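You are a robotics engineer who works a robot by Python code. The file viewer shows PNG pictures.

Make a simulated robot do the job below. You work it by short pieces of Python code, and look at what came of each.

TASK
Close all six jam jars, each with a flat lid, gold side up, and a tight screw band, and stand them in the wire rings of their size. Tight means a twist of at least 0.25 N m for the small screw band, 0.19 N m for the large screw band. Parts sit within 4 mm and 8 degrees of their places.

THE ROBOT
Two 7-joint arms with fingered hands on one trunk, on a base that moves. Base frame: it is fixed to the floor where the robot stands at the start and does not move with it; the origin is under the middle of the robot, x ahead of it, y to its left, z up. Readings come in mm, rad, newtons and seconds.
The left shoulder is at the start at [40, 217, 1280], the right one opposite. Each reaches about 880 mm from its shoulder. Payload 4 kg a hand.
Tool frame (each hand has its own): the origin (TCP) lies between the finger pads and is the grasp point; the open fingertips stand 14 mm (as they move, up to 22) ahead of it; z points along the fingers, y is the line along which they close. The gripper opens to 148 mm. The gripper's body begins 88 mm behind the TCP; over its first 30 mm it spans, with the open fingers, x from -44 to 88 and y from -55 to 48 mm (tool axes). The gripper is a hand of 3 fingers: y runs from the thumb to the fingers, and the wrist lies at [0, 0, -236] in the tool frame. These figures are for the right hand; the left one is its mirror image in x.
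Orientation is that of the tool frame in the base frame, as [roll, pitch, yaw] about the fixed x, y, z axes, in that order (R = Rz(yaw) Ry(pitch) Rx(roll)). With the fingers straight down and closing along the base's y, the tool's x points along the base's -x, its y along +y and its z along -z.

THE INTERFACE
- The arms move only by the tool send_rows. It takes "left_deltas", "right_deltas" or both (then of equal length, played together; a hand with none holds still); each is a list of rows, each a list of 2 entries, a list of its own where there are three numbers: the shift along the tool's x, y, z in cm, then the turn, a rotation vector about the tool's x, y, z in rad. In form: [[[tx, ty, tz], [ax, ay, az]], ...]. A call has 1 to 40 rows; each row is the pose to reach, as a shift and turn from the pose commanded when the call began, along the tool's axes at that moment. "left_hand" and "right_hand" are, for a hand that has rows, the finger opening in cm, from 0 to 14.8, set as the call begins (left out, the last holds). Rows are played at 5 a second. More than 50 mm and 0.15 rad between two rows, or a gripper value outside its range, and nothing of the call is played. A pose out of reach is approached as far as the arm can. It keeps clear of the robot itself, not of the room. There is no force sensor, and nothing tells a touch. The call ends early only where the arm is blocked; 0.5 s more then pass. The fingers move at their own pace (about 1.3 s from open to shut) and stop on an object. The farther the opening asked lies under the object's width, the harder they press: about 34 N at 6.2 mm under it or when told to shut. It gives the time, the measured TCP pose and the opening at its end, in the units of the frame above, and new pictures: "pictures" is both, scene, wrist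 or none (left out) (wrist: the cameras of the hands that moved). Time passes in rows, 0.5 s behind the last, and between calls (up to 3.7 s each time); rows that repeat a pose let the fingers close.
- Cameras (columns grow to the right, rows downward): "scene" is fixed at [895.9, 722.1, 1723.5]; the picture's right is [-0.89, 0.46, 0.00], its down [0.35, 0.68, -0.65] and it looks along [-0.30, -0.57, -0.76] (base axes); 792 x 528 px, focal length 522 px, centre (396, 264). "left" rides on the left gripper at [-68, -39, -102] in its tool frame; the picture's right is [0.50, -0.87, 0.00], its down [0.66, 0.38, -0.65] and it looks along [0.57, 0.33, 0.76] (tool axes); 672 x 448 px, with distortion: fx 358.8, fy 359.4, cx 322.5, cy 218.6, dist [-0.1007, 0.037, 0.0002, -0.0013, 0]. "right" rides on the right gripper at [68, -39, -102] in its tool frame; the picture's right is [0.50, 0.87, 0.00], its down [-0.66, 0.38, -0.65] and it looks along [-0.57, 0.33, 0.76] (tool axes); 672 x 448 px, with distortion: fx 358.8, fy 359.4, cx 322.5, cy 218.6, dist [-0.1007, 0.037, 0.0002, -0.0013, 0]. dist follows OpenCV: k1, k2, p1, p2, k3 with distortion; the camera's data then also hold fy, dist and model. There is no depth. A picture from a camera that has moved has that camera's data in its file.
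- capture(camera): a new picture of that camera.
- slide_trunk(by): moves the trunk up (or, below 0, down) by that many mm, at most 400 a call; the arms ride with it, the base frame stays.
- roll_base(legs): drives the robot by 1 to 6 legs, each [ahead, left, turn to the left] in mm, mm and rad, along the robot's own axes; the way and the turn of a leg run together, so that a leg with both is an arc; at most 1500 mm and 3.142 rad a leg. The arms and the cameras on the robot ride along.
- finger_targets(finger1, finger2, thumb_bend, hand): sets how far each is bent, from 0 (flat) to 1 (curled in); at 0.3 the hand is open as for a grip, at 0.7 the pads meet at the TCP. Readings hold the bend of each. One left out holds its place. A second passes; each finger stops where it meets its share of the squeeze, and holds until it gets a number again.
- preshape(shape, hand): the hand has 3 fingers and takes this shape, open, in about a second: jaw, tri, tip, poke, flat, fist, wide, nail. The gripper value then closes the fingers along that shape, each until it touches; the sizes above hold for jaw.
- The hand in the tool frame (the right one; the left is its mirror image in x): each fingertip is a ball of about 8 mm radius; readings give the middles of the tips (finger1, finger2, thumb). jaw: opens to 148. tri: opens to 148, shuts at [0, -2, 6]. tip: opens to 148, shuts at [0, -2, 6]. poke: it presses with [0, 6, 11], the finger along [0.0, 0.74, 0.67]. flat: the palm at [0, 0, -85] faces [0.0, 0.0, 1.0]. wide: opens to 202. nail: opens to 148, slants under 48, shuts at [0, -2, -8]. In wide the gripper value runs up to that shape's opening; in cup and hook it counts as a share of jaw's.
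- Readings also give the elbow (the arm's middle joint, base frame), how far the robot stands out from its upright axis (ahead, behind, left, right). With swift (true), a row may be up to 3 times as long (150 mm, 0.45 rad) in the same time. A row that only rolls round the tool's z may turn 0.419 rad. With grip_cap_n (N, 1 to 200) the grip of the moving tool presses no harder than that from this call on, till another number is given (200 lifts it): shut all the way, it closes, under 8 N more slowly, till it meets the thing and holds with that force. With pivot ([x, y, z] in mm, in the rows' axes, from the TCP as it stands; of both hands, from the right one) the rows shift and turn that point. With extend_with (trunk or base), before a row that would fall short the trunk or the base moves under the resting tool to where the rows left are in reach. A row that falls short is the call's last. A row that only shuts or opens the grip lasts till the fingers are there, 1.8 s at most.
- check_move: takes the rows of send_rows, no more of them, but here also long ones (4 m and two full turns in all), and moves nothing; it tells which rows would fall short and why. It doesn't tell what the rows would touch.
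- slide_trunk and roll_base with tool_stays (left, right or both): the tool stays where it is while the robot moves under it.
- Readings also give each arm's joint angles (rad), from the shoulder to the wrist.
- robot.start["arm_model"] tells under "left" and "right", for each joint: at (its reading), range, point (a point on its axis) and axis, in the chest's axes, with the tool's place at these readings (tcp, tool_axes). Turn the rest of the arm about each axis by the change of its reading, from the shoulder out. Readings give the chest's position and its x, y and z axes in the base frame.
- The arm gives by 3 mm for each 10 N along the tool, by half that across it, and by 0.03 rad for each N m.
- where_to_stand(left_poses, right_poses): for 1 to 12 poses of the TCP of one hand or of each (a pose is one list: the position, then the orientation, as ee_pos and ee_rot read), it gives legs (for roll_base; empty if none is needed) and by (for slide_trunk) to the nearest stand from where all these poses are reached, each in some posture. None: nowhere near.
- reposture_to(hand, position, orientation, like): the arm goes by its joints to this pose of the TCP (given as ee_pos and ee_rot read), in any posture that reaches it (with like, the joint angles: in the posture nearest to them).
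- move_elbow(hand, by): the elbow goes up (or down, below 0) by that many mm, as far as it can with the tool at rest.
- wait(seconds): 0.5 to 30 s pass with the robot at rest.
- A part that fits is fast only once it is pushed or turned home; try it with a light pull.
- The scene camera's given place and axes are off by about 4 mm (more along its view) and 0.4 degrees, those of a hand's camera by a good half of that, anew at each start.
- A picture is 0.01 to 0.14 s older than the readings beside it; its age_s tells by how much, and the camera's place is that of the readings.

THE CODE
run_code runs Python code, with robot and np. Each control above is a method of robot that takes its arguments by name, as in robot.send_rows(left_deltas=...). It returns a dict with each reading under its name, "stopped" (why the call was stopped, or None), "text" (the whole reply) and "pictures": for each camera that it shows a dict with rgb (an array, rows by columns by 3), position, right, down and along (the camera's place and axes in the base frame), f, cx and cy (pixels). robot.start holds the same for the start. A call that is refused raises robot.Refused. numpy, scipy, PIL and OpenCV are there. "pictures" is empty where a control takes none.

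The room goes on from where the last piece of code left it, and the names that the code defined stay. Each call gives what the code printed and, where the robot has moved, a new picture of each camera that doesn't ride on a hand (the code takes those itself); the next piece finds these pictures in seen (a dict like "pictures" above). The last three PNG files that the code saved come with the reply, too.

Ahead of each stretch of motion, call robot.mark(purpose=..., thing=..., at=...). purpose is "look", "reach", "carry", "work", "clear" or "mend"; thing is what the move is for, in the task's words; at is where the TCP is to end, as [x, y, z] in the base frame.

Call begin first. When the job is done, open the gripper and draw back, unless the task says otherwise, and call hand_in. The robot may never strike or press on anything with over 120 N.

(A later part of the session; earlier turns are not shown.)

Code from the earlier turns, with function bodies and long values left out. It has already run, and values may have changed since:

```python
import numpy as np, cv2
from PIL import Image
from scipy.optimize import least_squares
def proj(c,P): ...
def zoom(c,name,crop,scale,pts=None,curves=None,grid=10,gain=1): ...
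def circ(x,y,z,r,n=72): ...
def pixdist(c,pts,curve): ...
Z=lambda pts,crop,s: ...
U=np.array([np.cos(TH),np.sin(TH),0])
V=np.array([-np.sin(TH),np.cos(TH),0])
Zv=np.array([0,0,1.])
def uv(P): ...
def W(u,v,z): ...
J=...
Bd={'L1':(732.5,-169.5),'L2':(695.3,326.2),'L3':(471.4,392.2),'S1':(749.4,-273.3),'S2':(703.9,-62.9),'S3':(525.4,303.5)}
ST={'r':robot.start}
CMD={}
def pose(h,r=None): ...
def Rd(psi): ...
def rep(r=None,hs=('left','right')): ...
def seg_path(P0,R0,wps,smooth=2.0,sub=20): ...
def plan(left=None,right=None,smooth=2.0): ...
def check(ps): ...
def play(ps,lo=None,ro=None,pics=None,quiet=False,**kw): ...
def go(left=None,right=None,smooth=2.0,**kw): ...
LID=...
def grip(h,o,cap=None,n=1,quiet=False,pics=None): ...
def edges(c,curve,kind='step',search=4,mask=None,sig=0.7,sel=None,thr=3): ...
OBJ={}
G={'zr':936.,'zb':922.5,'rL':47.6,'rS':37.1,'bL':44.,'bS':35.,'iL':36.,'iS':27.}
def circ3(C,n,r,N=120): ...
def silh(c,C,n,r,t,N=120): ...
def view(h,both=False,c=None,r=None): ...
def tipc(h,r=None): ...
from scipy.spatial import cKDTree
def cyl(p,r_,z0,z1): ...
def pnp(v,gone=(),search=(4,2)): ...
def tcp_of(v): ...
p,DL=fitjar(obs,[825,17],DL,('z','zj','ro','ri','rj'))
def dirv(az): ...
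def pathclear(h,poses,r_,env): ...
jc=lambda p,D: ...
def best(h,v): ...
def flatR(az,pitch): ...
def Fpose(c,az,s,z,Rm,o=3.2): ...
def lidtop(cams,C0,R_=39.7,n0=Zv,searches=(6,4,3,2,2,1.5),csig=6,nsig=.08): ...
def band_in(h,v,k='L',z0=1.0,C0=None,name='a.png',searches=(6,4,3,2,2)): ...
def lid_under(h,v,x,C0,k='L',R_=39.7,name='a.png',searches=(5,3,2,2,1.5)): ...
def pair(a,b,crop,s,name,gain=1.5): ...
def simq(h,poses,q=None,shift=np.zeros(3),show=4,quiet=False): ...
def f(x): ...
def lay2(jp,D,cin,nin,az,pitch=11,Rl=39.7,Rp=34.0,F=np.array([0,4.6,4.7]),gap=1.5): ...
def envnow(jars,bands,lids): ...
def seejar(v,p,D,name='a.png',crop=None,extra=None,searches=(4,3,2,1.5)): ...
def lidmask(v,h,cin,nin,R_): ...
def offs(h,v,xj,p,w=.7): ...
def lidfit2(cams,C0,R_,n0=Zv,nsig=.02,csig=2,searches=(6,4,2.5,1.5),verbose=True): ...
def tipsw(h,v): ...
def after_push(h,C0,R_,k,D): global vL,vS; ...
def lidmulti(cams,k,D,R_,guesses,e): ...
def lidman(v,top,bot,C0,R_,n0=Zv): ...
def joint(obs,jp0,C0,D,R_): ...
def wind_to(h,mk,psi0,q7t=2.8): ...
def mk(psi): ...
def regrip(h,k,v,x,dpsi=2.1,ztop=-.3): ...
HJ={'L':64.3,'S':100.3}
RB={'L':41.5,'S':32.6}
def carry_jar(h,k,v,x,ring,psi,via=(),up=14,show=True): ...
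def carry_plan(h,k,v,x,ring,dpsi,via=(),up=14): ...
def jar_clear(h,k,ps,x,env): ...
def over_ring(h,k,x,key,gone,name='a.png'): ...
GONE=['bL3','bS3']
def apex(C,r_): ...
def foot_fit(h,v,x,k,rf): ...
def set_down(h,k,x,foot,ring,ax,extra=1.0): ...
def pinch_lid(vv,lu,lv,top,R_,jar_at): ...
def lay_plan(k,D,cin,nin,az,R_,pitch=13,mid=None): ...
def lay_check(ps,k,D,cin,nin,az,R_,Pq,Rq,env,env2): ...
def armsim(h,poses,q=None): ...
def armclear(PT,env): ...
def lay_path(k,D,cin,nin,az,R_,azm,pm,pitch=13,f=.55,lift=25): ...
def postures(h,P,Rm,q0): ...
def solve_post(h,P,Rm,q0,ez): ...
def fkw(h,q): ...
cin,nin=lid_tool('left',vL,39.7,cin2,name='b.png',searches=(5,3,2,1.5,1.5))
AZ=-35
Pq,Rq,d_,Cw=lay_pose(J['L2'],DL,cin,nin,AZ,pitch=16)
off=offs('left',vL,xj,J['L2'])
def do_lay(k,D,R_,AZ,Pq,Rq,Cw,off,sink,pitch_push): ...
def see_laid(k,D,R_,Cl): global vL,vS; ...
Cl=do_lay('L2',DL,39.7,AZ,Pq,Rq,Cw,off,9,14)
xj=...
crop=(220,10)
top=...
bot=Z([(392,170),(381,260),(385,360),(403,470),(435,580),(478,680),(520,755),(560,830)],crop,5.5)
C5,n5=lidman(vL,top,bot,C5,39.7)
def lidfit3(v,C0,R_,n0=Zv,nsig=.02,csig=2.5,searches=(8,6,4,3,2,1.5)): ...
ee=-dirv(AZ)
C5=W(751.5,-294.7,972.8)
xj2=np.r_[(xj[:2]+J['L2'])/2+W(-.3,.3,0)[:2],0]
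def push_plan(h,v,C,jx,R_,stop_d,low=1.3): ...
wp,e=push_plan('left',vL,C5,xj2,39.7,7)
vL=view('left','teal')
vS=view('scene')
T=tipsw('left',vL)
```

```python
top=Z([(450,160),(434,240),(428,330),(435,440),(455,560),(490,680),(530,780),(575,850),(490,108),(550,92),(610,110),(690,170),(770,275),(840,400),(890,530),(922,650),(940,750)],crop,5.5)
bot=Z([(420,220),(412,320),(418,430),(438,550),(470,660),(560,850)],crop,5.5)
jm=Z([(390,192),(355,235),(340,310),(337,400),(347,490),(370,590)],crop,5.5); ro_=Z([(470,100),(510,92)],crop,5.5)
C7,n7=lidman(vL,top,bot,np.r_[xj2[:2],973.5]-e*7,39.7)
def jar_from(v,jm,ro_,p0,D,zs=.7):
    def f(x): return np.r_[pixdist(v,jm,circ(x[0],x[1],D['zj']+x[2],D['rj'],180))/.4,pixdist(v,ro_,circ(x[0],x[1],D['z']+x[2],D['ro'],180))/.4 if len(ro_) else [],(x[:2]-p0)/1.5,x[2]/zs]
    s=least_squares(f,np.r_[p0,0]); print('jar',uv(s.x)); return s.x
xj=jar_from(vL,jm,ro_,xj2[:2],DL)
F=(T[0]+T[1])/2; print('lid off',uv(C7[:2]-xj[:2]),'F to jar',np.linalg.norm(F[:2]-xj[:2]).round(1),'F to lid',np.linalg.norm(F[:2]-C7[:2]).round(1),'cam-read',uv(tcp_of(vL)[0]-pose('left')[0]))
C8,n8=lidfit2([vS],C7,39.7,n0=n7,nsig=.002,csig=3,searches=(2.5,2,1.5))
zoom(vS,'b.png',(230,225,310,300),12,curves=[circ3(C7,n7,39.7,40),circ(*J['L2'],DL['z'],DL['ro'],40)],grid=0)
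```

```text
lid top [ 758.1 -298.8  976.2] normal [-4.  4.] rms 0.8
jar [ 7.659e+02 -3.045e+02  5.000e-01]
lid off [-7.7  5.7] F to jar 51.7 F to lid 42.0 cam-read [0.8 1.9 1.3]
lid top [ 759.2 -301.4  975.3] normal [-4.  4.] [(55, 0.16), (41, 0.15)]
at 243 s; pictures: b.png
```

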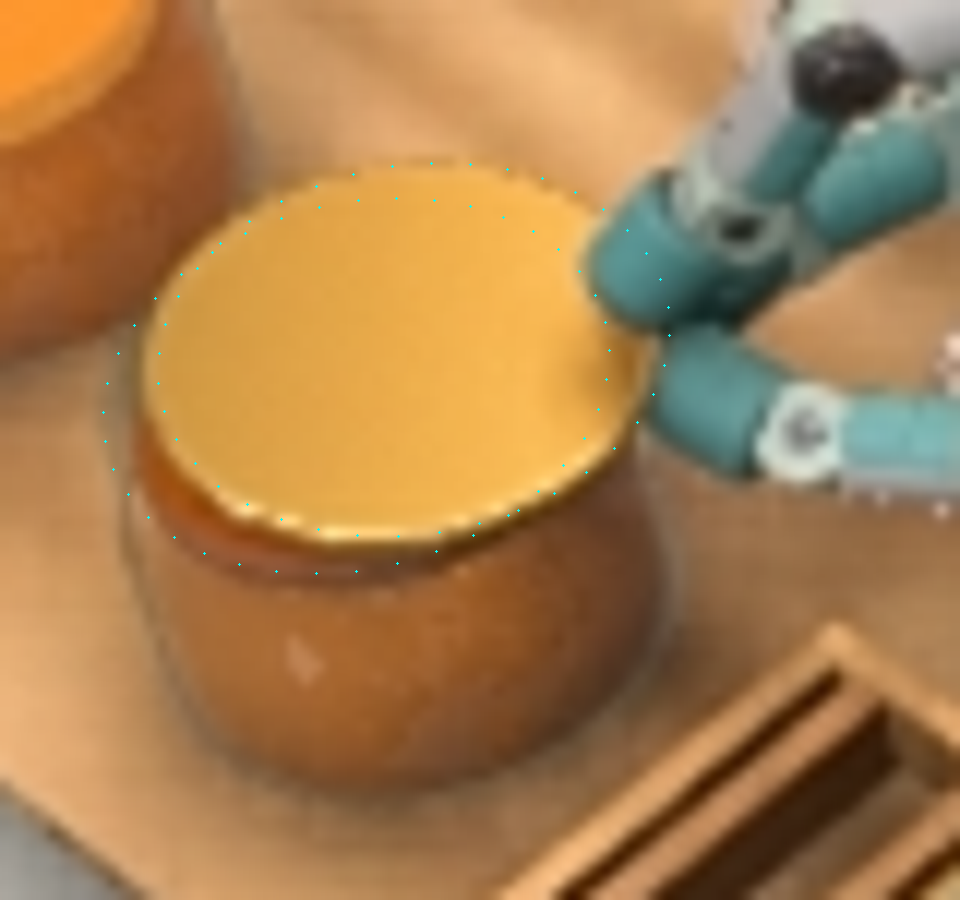

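```python
P0,Rm=CMD['left']; e=dirv(-35.5)
r=go(left=[(P0+e*7.0,Rm,2,.1),(P0+e*7.0-Zv*1.5,Rm,1.5,.1),(P0+e*3-Zv*2.5,Rm,2,.1)],smooth=1.0)
vL=view('left','teal'); vS=view('scene'); T=tipsw('left',vL); print([uv(t).tolist() for t in T])
C7,n7=lidtop([vL,vS],np.r_[J['L2'],971])
zoom(vL,'a.png',(220,10,420,200),5.5,grid=0,gain=1.2,curves=[circ3(C7,n7,39.7,60),circ(*C7[:2],C7[2]-10.6,DL['rj'],60)])
zoom(vS,'b.png',(230,225,310,300),12,curves=[circ3(C7,n7,39.7,40),circ(*C7[:2],909,41,40)],grid=0)
```

```text
t 244.7 stopped None chest z 1283.3
  left uvz [ 721.7 -274.1  969.1] z-axis [ 0.792 -0.558 -0.246] psi 0.949 open 3.9  err(uvz) [ 0.5 -1.8  1.8] rot(tool) [-0.0039  0.0028  0.0028]
     q [0.248, 0.333, -0.457, 1.888, -2.806, 0.716, -0.271] elbow [297.5 -10.4 954.9] tips [[-9.3, 4.8, 6.4], [8.9, 5.3, 6.7], [0.2, -10.3, 6.0]]
[[731.7, -268.2, 962.9], [721.4, -283.2, 962.3], [728.9, -277.9, 977.6]]
lid top [ 768.2 -304.6  970.5] normal [-0.2  0.7] tilt 0.4 [(77, 0.14), (112, 0.41)]
at 245 s; pictures: scene, a.png, b.png
```

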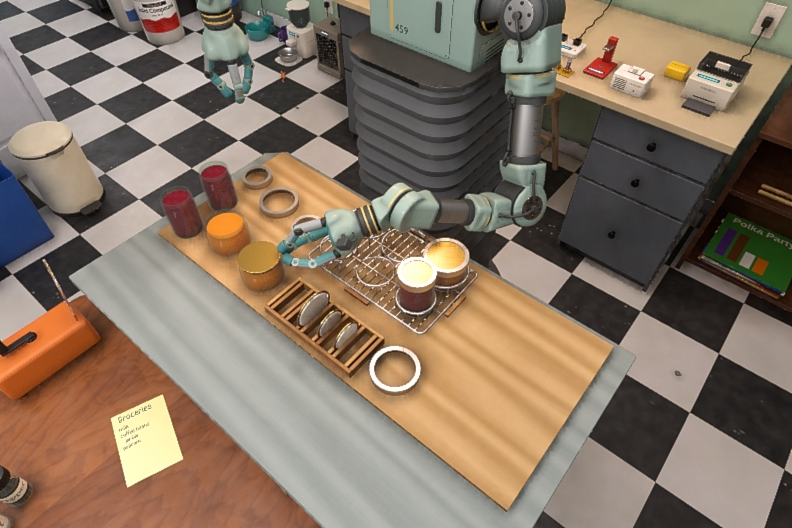

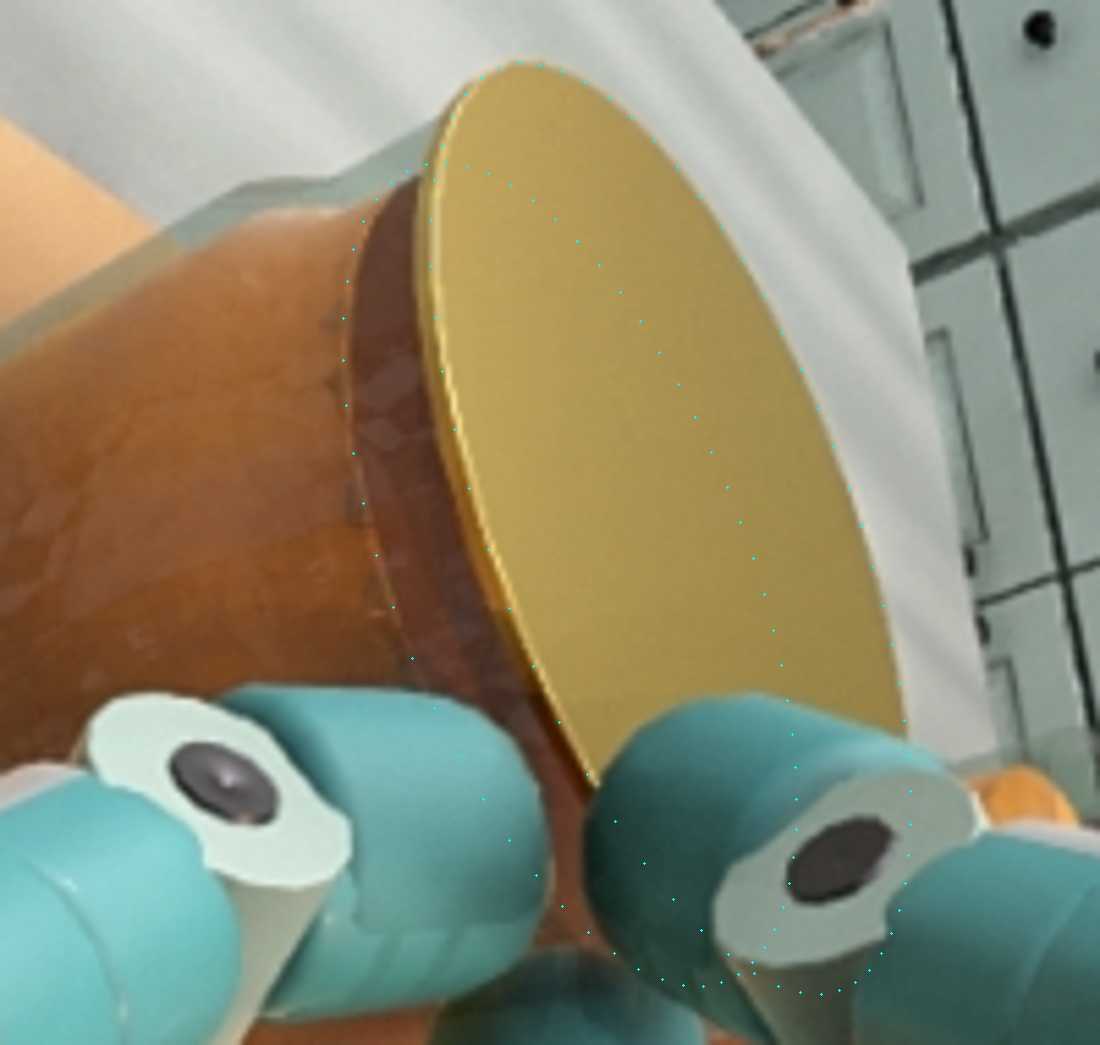

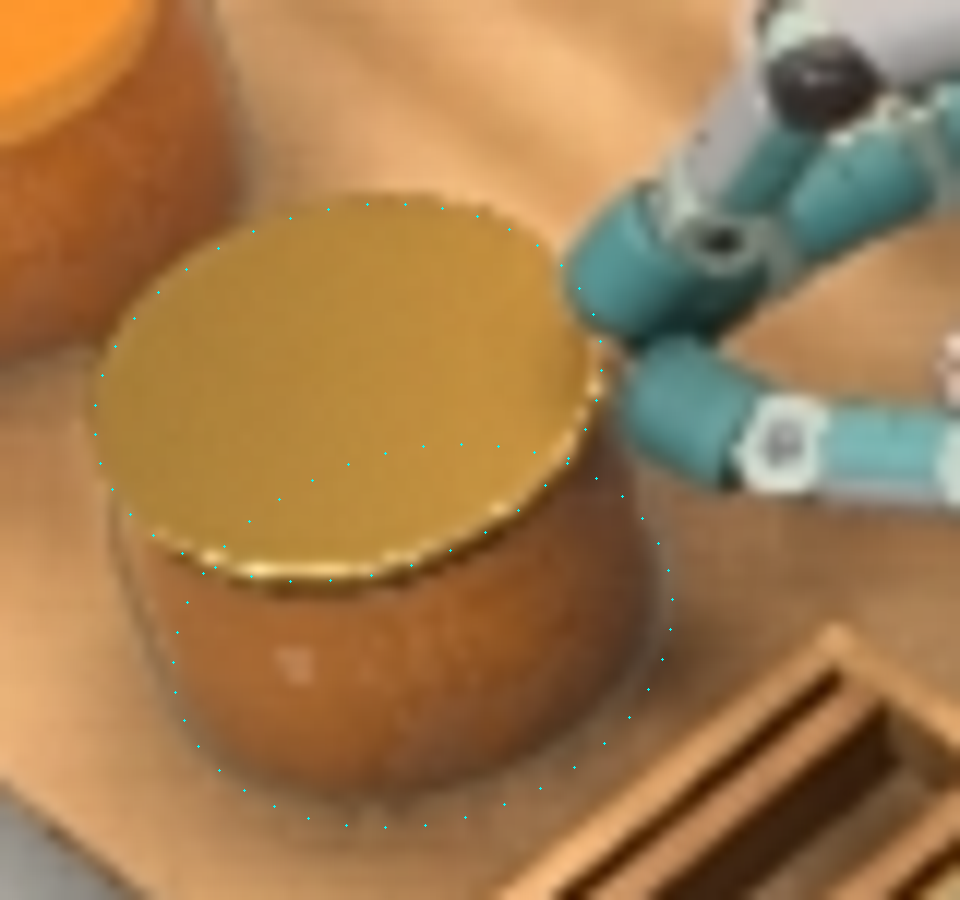

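```python
import inspect
rep()
vS=view('scene'); Image.fromarray(vS['rgb']).resize((1584,1056),Image.BICUBIC).save('a.png')
vL=view('left','teal'); Image.fromarray(vL['rgb']).resize((1344,896),Image.BICUBIC).save('b.png')
vR=view('right','teal'); Image.fromarray(vR['rgb']).resize((1344,896),Image.BICUBIC).save('c.png')
print(uv(C7), RB, HJ, G)
```

```text
t 244.7 stopped None chest z 1283.3
  left uvz [ 721.7 -274.1  969.1] z-axis [ 0.792 -0.558 -0.246] psi 0.949 open 3.9  err(uvz) [ 0.5 -1.8  1.8] rot(tool) [-0.0039  0.0028  0.0028]
     q [0.248, 0.333, -0.457, 1.888, -2.806, 0.716, -0.271] elbow [297.5 -10.4 954.9] tips [[-9.3, 4.8, 6.4], [8.9, 5.3, 6.7], [0.2, -10.3, 6.0]]
  right uvz [ 525.7 -624.1 1086.3] z-axis [ 0.004  0.003 -1.   ] psi 0.600 open 23.0  err(uvz) [-0.5 -0.2  1.1] rot(tool) [-0.0022 -0.002   0.    ]
     q [1.454, 1.094, -1.279, 2.236, -2.264, 2.173, 1.351] elbow [ 380.2 -861.5 1270.4] tips [[16.8, 10.5, 6.7], [-17.0, 8.9, 5.9], [0.4, -19.9, 6.2]]
[ 768.2 -304.6  970.5] {'L': 41.5, 'S': 31.3} {'L': 64.3, 'S': 100.3} {'zr': np.float64(937.6276822617858), 'zb': np.float64(924.3017218294355), 'rL': np.float64(46.73057914726591), 'rS': np.float64(36.79926387942992), 'bL': 43.0, 'bS': 34.1, 'iL': np.float64(35.591198898297876), 'iS': np.float64(26.488393289069638)}
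at 245 s; pictures: a.png, b.png, c.png
```

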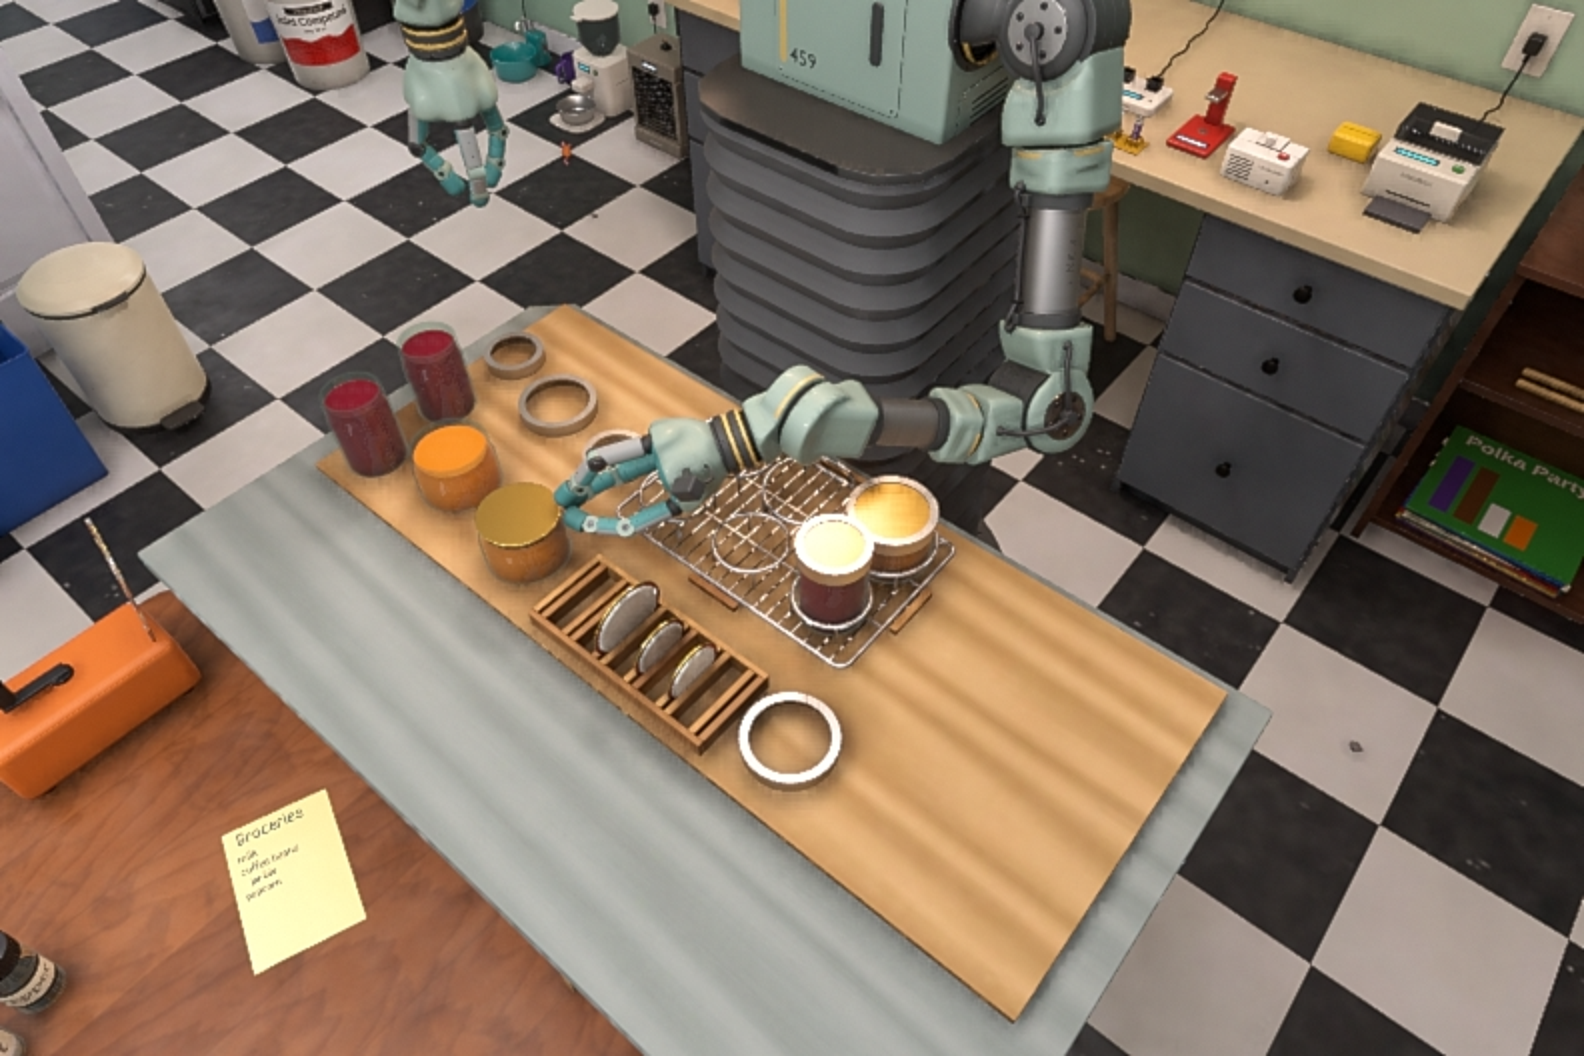

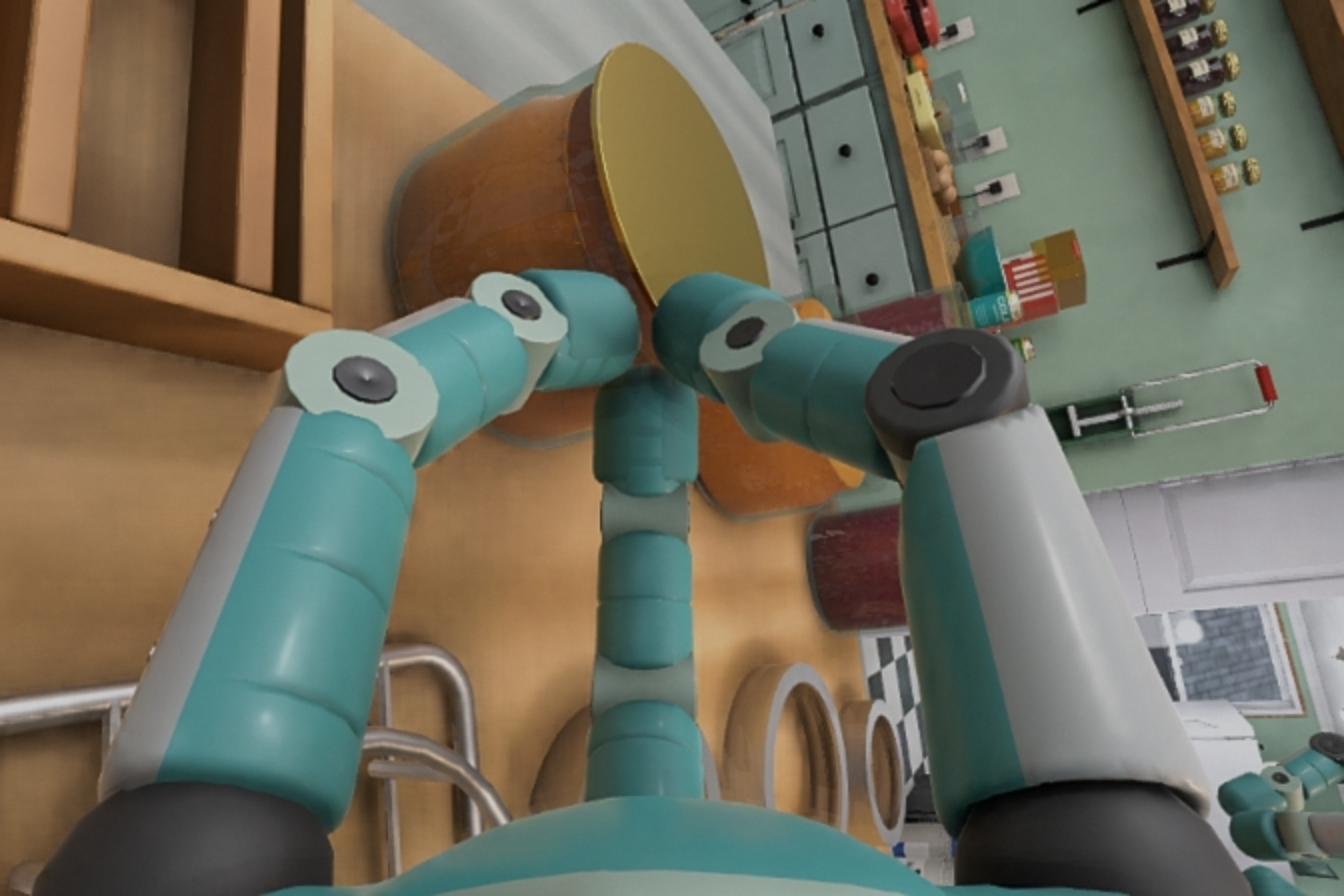

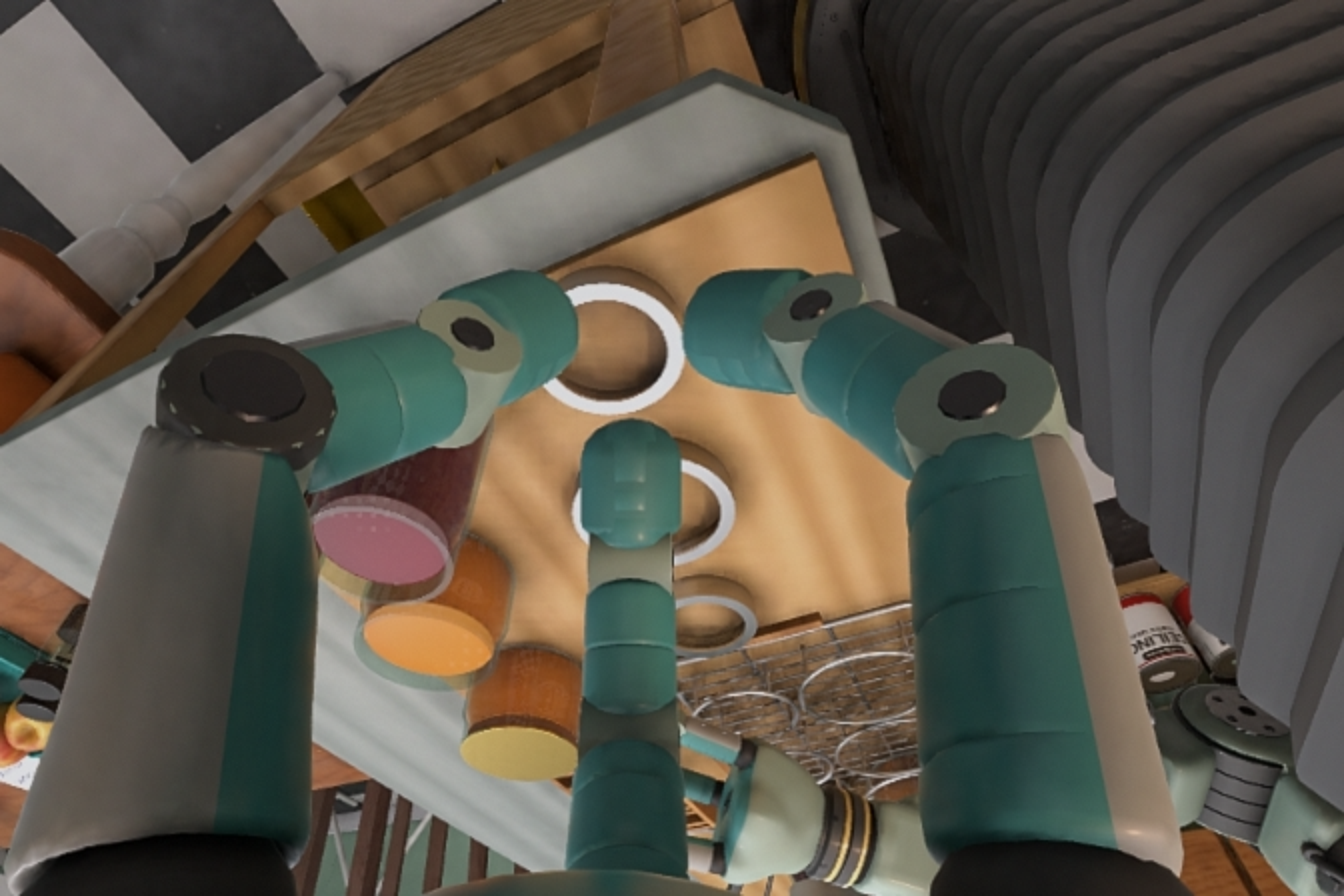

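```python
J['L2']=C7[:2].copy()
print(uv(np.r_[J['L2'],0]))
for k,p in (('L1',(749,-433)),('S2',(683,-543)),('S3',(784,-537))): J[k]=W(*p,0)[:2]
print(LID, Bd)
P0,R0=CMD['left']
hov=np.r_[OBJ['bL2'],968.]
Rt=Rd(np.radians(60))
wp=[(P0-dirv(-35)*10+Zv*14,None,9,.1),(P0-dirv(-35)*12+Zv*75+V*15,flatR(-35,35),24,.13),(W(755,-60,1075),flatR(-32,75),30,.13),(hov+Zv*45,Rt,30,.13),(hov,Rt,16,.1)]
ps=plan(left=wp,smooth=3)
check(ps)
Q,E,PT=armsim('left',ps['left'])
print(np.round(Q[::3],2),np.round(E[::3],3))
env=envnow(['L1','L2','S2','S3'],['L1','S1','S2'],(3,4,5))
print(armclear(PT,env), pathclear('left',ps['left'][4:],60,env))
```

```text
[ 768.2 -304.6    0. ]
{1: (780.5, -230.2, 950.4, 40), 2: (780.5, -190, 950.4, 40), 3: (780, -152, 950.4, 40), 4: (780, -113, 940.5, 30.7), 5: (780, -73, 940.5, 30.7), 6: (780, -33, 940.5, 30.7)} {'L1': (732.5, -169.5), 'L2': (695.3, 326.2), 'L3': (471.4, 392.2), 'S1': (749.4, -273.3), 'S2': (703.9, -62.9), 'S3': (525.4, 303.5)}
21 rows; left hand would fall short: row 4, 5, 6, 7, 8, 9, 10, 11, 12, 13, 14 (row 4: joint 5 at its end (1 is at the shoulder); short by 4.0 mm and 0.017 rad; another posture of the arm reaches the last pose; with extend_with the robot looks for a place from which the rows are in reach)
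left fingertips at the last pose, as now bent (base frame): [[691.0, 336.0, 963.0], [689.0, 318.0, 963.0], [705.0, 326.0, 963.0]]
[[ 0.25  0.34 -0.45  1.88 -2.79  0.7  -0.27]
 [ 0.3   0.36 -0.42  2.   -2.86  0.98 -0.27]
 [ 0.75  0.62 -0.73  2.05 -2.83  1.47 -0.04]
 [ 1.02  0.72 -0.82  1.82 -2.59  1.74 -0.27]
 [ 1.28  0.73 -1.02  1.45 -2.5   1.97 -0.59]
 [ 1.35  0.67 -1.19  1.07 -2.5   2.03 -0.85]
 [ 1.31  0.62 -1.2   0.91 -2.51  1.96 -0.92]] [0.    0.024 0.    0.    0.    0.    0.001]
19.8 (32.4, 16, 23, [667.0, -19.0, 1014.0])
at 245 s; pictures: scene
```

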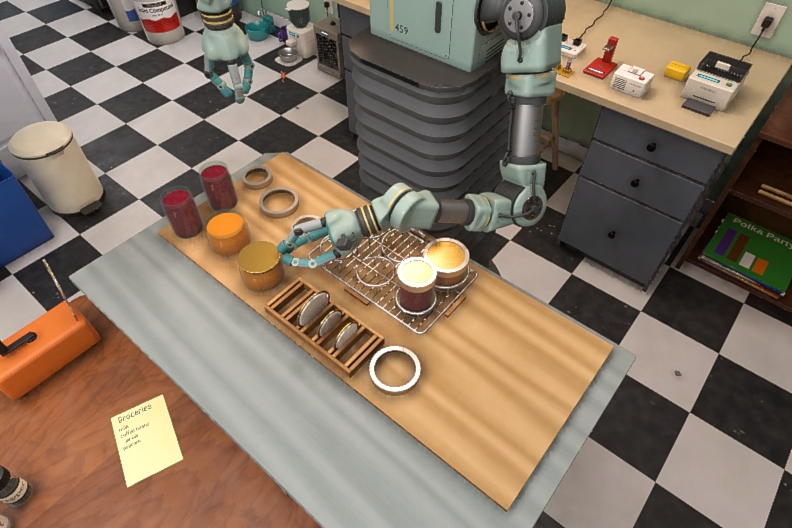

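```python
for az1,p1,az2,p2,dv in [(-45,30,-50,70,30),(-50,25,-55,65,40),(-42,22,-50,60,50),(-55,30,-60,70,20)]:
    wp=[(P0-dirv(-35)*10+Zv*14+V*3,flatR(-37,15),9,.1),(P0-dirv(-35)*8+Zv*72+V*dv,flatR(az1,p1),24,.13),(W(755,-70,1075),flatR(az2,p2),30,.13),(hov+Zv*45,Rt,30,.13),(hov,Rt,16,.1)]
    ps=plan(left=wp,smooth=3)
    check(ps)
    Q,E,PT=armsim('left',ps['left'])
    print(az1,p1,az2,p2,dv,'q5 min',Q[:,4].min().round(2),armclear(PT,env), pathclear('left',ps['left'][4:],60,env))
```

```text
21 rows; every row is in reach
left fingertips at the last pose, as now bent (base frame): [[691.0, 336.0, 963.0], [689.0, 318.0, 963.0], [705.0, 326.0, 963.0]]
-45 30 -50 70 30 q5 min -2.78 18.7 (29.7, 3, 17, [767.0, -150.0, 988.0])
22 rows; every row is in reach
left fingertips at the last pose, as now bent (base frame): [[691.0, 336.0, 963.0], [689.0, 318.0, 963.0], [705.0, 326.0, 963.0]]
-50 25 -55 65 40 q5 min -2.78 17.6 (24.9, 3, 17, [769.0, -150.0, 989.0])
22 rows; every row is in reach
left fingertips at the last pose, as now bent (base frame): [[691.0, 336.0, 963.0], [689.0, 318.0, 963.0], [705.0, 326.0, 963.0]]
-42 22 -50 60 50 q5 min -2.78 18.2 (22.5, 2, 16, [761.0, -150.0, 985.0])
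23 rows; every row is in reach
left fingertips at the last pose, as now bent (base frame): [[691.0, 336.0, 963.0], [689.0, 318.0, 963.0], [705.0, 326.0, 963.0]]
-55 30 -60 70 20 q5 min -2.78 17.7 (28.3, 4, 17, [773.0, -150.0, 990.0])
at 245 s; pictures: scene
```

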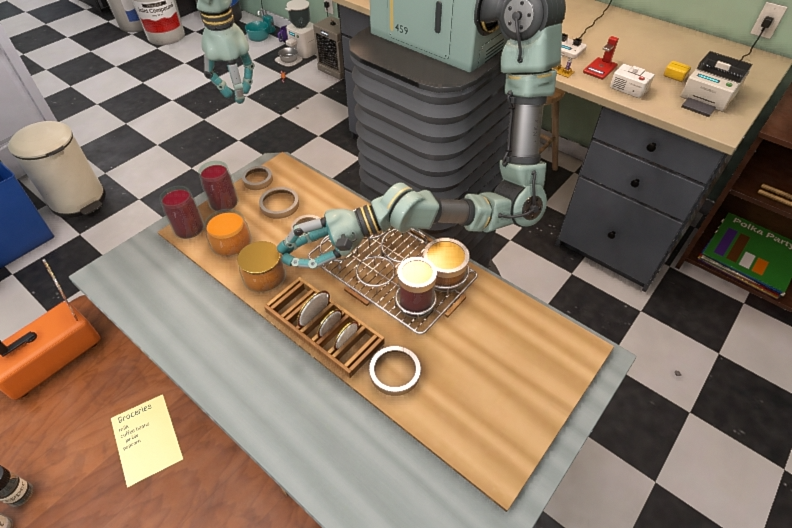

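```python
az1,p1,az2,p2,dv=(-45,30,-50,70,25)
hov=np.r_[OBJ['bL2'],965.]
wp=[(P0-dirv(-35)*10+Zv*14+V*3,flatR(-37,15),9,.1),(P0-dirv(-35)*8+Zv*76+V*dv,flatR(az1,p1),24,.13),(W(755,-70,1078),flatR(az2,p2),30,.13),(hov+Zv*50,Rt,30,.13),(hov,Rt,16,.1)]
ps=plan(left=wp,smooth=3); check(ps)
print(pathclear('left',ps['left'][6:],60,env))
check({'left':[(np.r_[OBJ['bL2'],925.3],Rt)]})
robot.mark(purpose='reach',thing='large screw band',at=list(np.r_[OBJ['bL2'],925.3]))
play({'left':ps['left'][:7]},quiet=True)
play({'left':ps['left'][7:]},lo=104,grip_cap_n=20)
vL=view('left','teal'); vv,e=pnp(vL,gone=GONE); print(np.round(e,2))
zoom(vv,'a.png',(0,0,672,448),2,grid=0,curves=[circ(*OBJ['bL2'],G['zb'],G['bL']),circ(*OBJ['bL2'],G['zb'],G['iL'])]+[circ(*OBJ[q],G['zr'],G[q[:2]]) for q in OBJ if q[0]=='r'])
print(uv(tcp_of(vv)[0]),uv(pose('left')[0]),uv(CMD['left'][0]))
```

```text
21 rows; every row is in reach
left fingertips at the last pose, as now bent (base frame): [[691.0, 336.0, 960.0], [689.0, 318.0, 960.0], [705.0, 326.0, 960.0]]
(32.4, 13, 23, [667.0, -19.0, 1014.0])
1 rows; every row is in reach
left fingertips at the last pose, as now bent (base frame): [[691.0, 336.0, 921.0], [689.0, 319.0, 921.0], [705.0, 326.0, 921.0]]
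t 250.6 stopped None chest z 1283.8
  left uvz [768.7  28.9 965.7] z-axis [-0.003  0.002 -1.   ] psi 1.051 open 103.5  err(uvz) [ 2.1 -1.6  0.7] rot(tool) [-0.0036  0.     -0.0034]
     q [1.302, 0.63, -1.237, 0.944, -2.471, 1.925, -0.867] elbow [ 487.6   75.3 1211.2] tips [[-52.8, 30.1, 5.2], [51.7, 30.3, 5.9], [-0.3, -60.5, 5.6]]
[ 0.38  0.35  2.37 -2.89  2.19 -0.95]
[767.9  28.9 965.3] [768.7  28.9 965.7] [766.5  30.5 965. ]
at 251 s; pictures: scene, a.png
```

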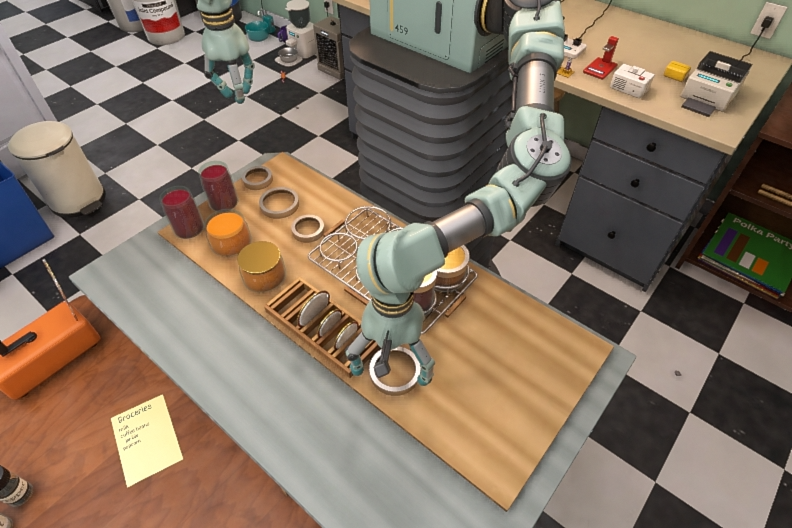

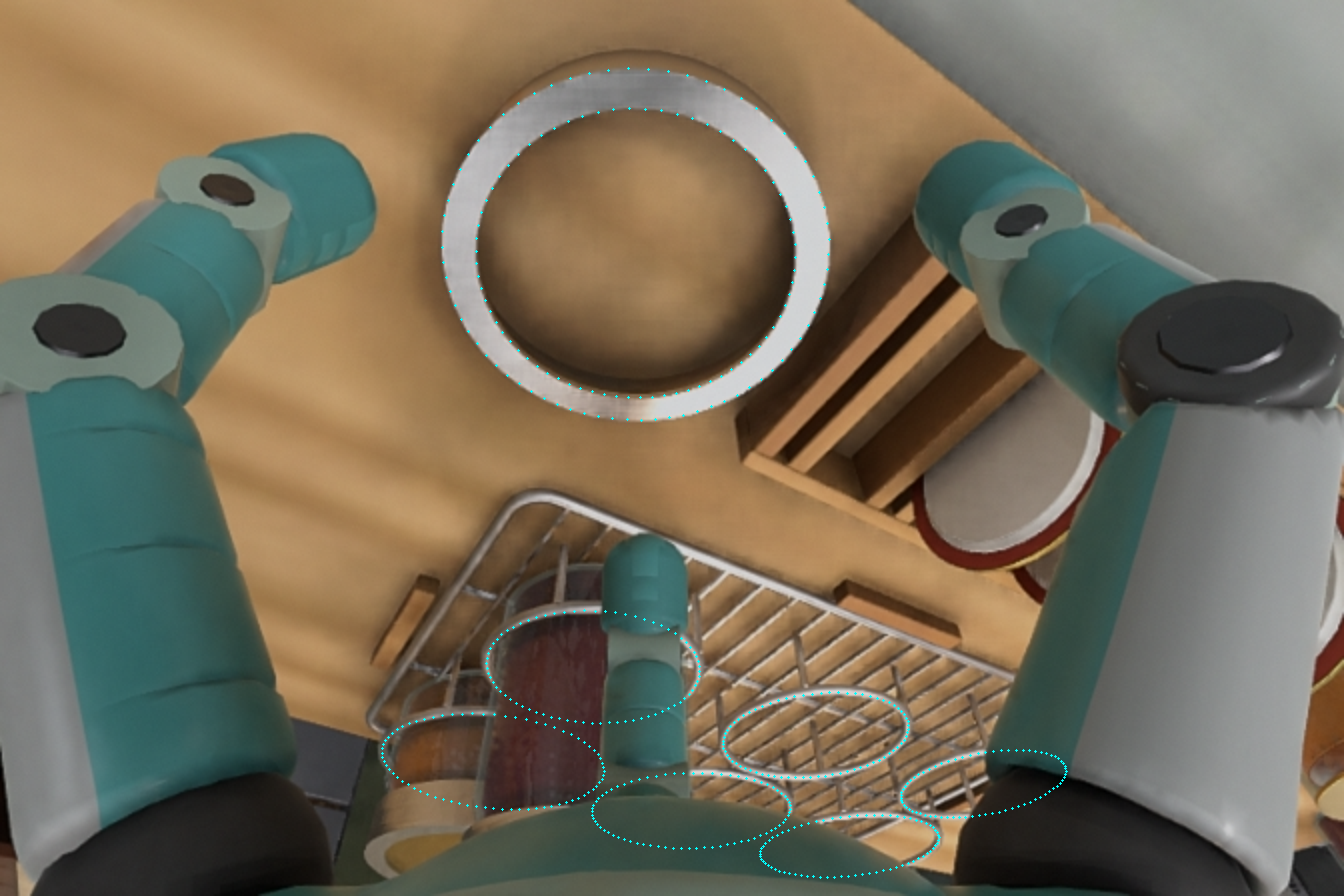

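```python
def bp(v,p,z):
    s=least_squares(lambda x:(proj(v,np.r_[x,z])[0]-p),v['position'][:2]+v['along'][:2]*150); return uv(np.r_[s.x,z])
for p in [(738,425),(905,228),(742,460)]: print([bp(vv,np.array(p)/2-.25,z) for z in (909,927)])
off=CMD['left'][0]-(tcp_of(vv)[0]*.6+pose('left')[0]*.4)
Pg=np.r_[OBJ['bL2'],925.3]+off
print(uv(off),[uv(Pg-off+Rt@np.array(t)) for t in ST['r']['left_fingertips']])
```

```text
[array([731.7, -24.1, 909. ]), array([743.3, -13.8, 927. ])]
[array([803. , -22.8, 909. ]), array([806.6, -12.6, 927. ])]
[array([720.9, -33.3, 909. ]), array([733.8, -21.9, 927. ])]
[-1.7  1.6 -0.4] [array([766.9,  91.3, 920.1]), array([7.144e+02, 9.000e-01, 9.194e+02]), array([8.191e+02, 5.000e-01, 9.197e+02])]
at 251 s; pictures: none, as the robot has not moved
```

```python
Rt=Rd(np.radians(66))
go(left=[(Pg+Zv*15,Rt,10,.06),(Pg,Rt,6,.1)],smooth=1.5,quiet=True)
print(uv(pose('left')[0]))
grip('left',79,20,n=2); print(tipc('left'))
vL=view('left','teal'); xb=band_in('left',vL,'L',C0=np.r_[tipc('left')[0],1.])
```

```text
[766.7  29.8 926.6]
t 254.2 stopped None chest z 1283.8
  left uvz [766.7  29.9 926.7] z-axis [ 0.001  0.003 -1.   ] psi 1.153 open 81.0  err(uvz) [ 1.8 -2.2  1.8] rot(tool) [-0.0006 -0.003  -0.0007]
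     q [1.225, 0.609, -1.203, 0.904, -2.477, 1.84, -0.752] elbow [ 485.6   70.3 1187.3] tips [[-41.5, 24.3, 5.6], [41.5, 23.0, 5.9], [0.2, -50.0, 6.1]]
(array([-0.4, -1.5]), 48.5, 5.9)
band top in tool [-0.8 -1.7  0.3] tilt [-0.006  0.005] [(98, 0.13), (118, 0.12)]
at 254 s; pictures: scene, a.png
```

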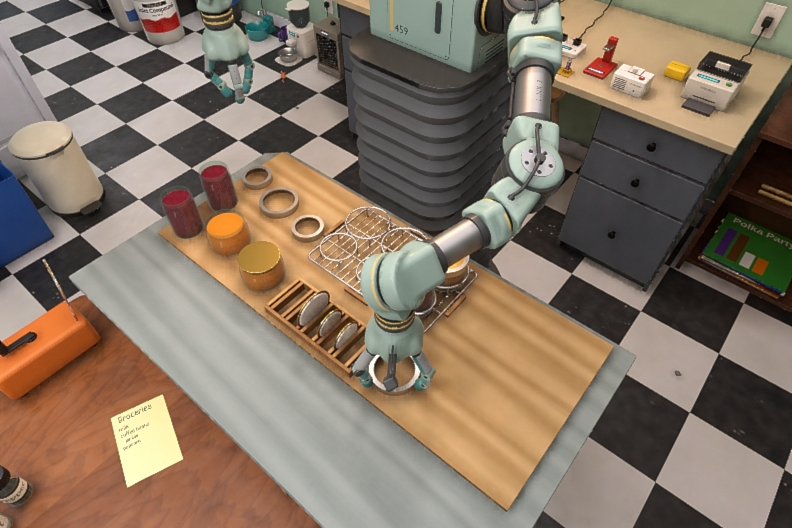

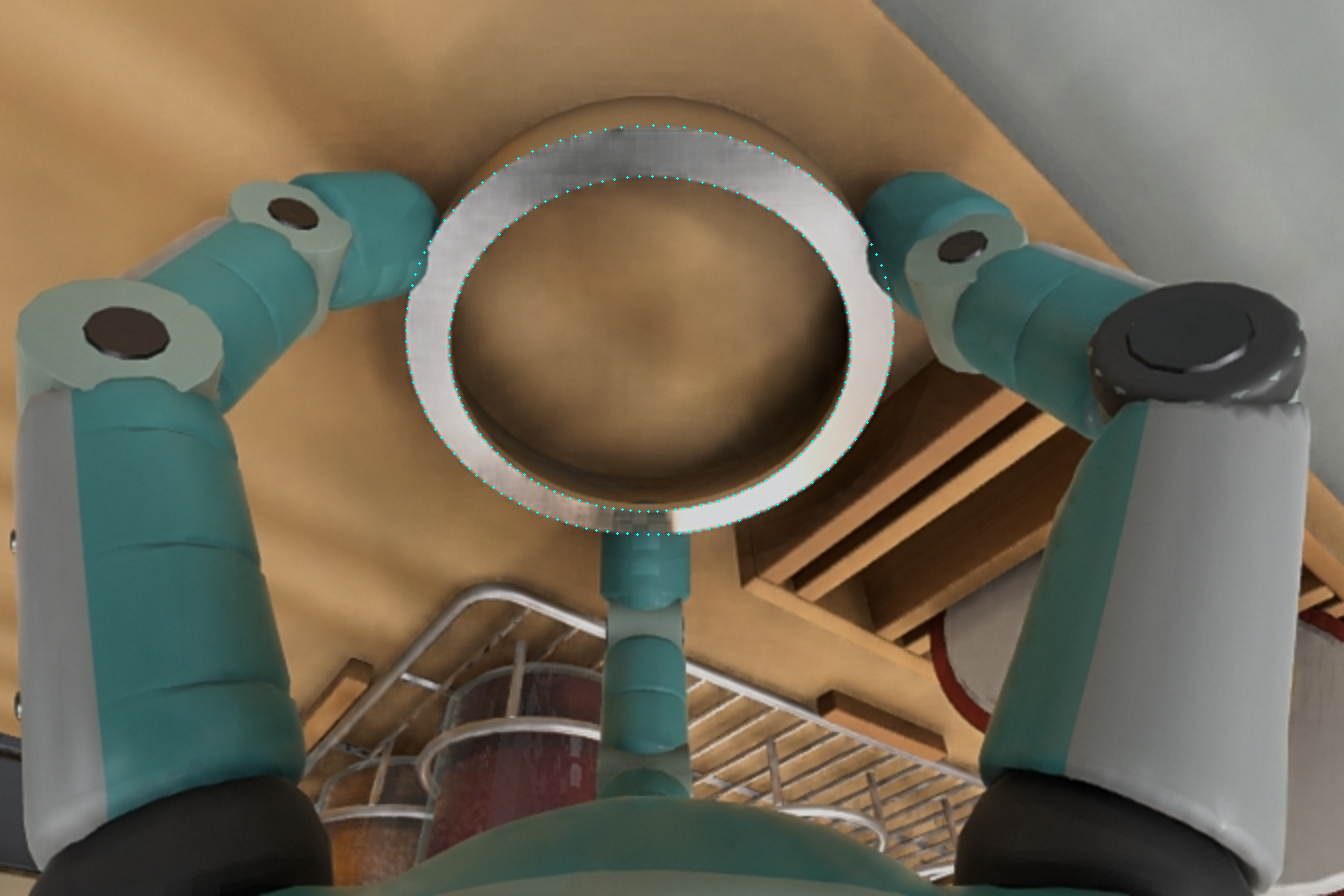

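```python
h='left';k='L2'
def band_carry(h,k,xb,ztop,vias,psi,zup=None):
    P0,R0=CMD[h]; psi0=np.arctan2(-R0[:,1]@U,R0[:,1]@V); cb=xb[:3]; off=(P0-pose(h)[0])*.6
    R1=Rd(psi0+psi); Ph=np.r_[J[k],ztop+31]-R1@cb+off
    pts=[P0+Zv*25]+list(vias)+[Ph+Zv*14,Ph]
    L=np.array([np.linalg.norm(b-a) for a,b in zip(pts[:-1],pts[1:])]); L[-1]=0; L/=L.sum()
    wp=[(pts[0],None,10,.1)]+[(p,float(-psi*l),24 if i<len(L)-1 else 10,.14) for i,(p,l) in enumerate(zip(pts[1:],L))]
    return seg_path(P0,R0,wp,2.5)
vias=[W(764,25,1015),W(760,-60,1032),W(762,-225,1030)]
mk=lambda psi:band_carry(h,k,xb,970.5,vias,psi)
psi=wind_to(h,mk,3.0,2.7); print(psi)
ps={h:mk(psi)}; check(ps)
env=envnow(['L1','S2','S3'],['L1','S1','S2'],(3,4,5))
print(pathclear(h,ps[h][4:],50,env))
t=cKDTree(env); print([int(t.query(cyl(P+Rm@xb[:3],43,P[2]-17,P[2]))[0].min()) for P,Rm in ps[h]])
simq(h,ps[h],show=6)
```

```text
3.1094163214353174
29 rows; every row is in reach
left fingertips at the last pose, as now bent (base frame): [[850.0, -22.0, 995.0], [853.0, 60.0, 996.0], [778.0, 23.0, 996.0]]
(26.5, 10, 35, [787.0, -150.0, 991.0])
[20, 21, 20, 23, 33, 47, 56, 52, 43, 37, 37, 42, 42, 33, 24, 23, 25, 25, 23, 22, 28, 40, 55, 71, 74, 60, 50, 47, 47]
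0 [ 1.23  0.6  -1.2   0.87 -2.47  1.83 -0.77] [ 488.6   66.4 1187.7] 0.0
6 [ 1.34  0.64 -1.2   0.99 -2.53  2.03 -0.36] [ 490.3   79.  1224.8] 0.001
12 [ 1.35  0.53 -1.16  1.14 -2.64  2.19  0.62] [ 509.3   46.  1225.3] 0.001
18 [ 1.35  0.34 -1.15  1.12 -2.71  2.23  1.59] [ 533.8  -20.4 1218.8] 0.001
24 [ 1.36  0.09 -1.15  0.93 -2.74  2.17  2.5 ] [ 546.8 -111.4 1218.5] 0.002
28 [ 1.34  0.02 -1.15  0.83 -2.75  2.11  2.7 ] [ 545. -138. 1212.] 0.0
at 254 s; pictures: scene
```

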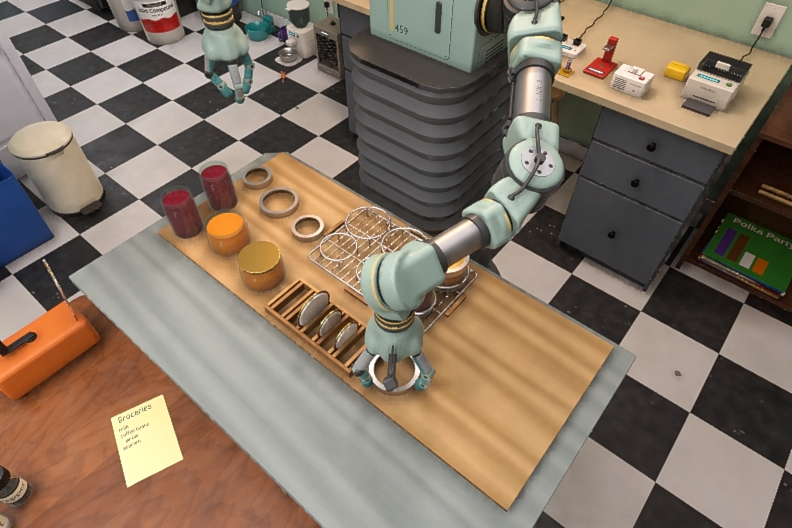

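```python
robot.mark(purpose='carry',thing='large screw band',at=list(np.r_[J[k],980]))
play(ps)
vL=view('left','teal'); xb=band_in('left',vL,'L',C0=xb[:3],name=None)
C,Cb=lid_under('left',vL,xb,np.r_[J[k],970.5],'L',39.7)
```

```text
t 261.1 stopped None chest z 1282.5
  left uvz [ 770.9 -303.7 1001.6] z-axis [ 0.003 -0.    -1.   ] psi -2.027 open 80.1  err(uvz) [ 1.9 -0.4  0.9] rot(tool) [-0.0026  0.001   0.0047]
     q [1.386, 0.044, -1.279, 0.869, -2.581, 2.035, 2.787] elbow [ 547.  -127.5 1222.8] tips [[-41.5, 24.3, 5.6], [41.5, 23.0, 5.9], [-0.5, -49.0, 6.3]]
band top in tool [-0.9 -1.6  0.2] tilt [-0.003  0.001] [(97, 0.15), (119, 0.14)]
lid top [ 765.5 -304.7  970.8] [(77, 0.12)] band top [ 767.2 -304.3 1001.4] band-lid [ 1.8  0.4 30.6]
at 261 s; pictures: scene, a.png
```

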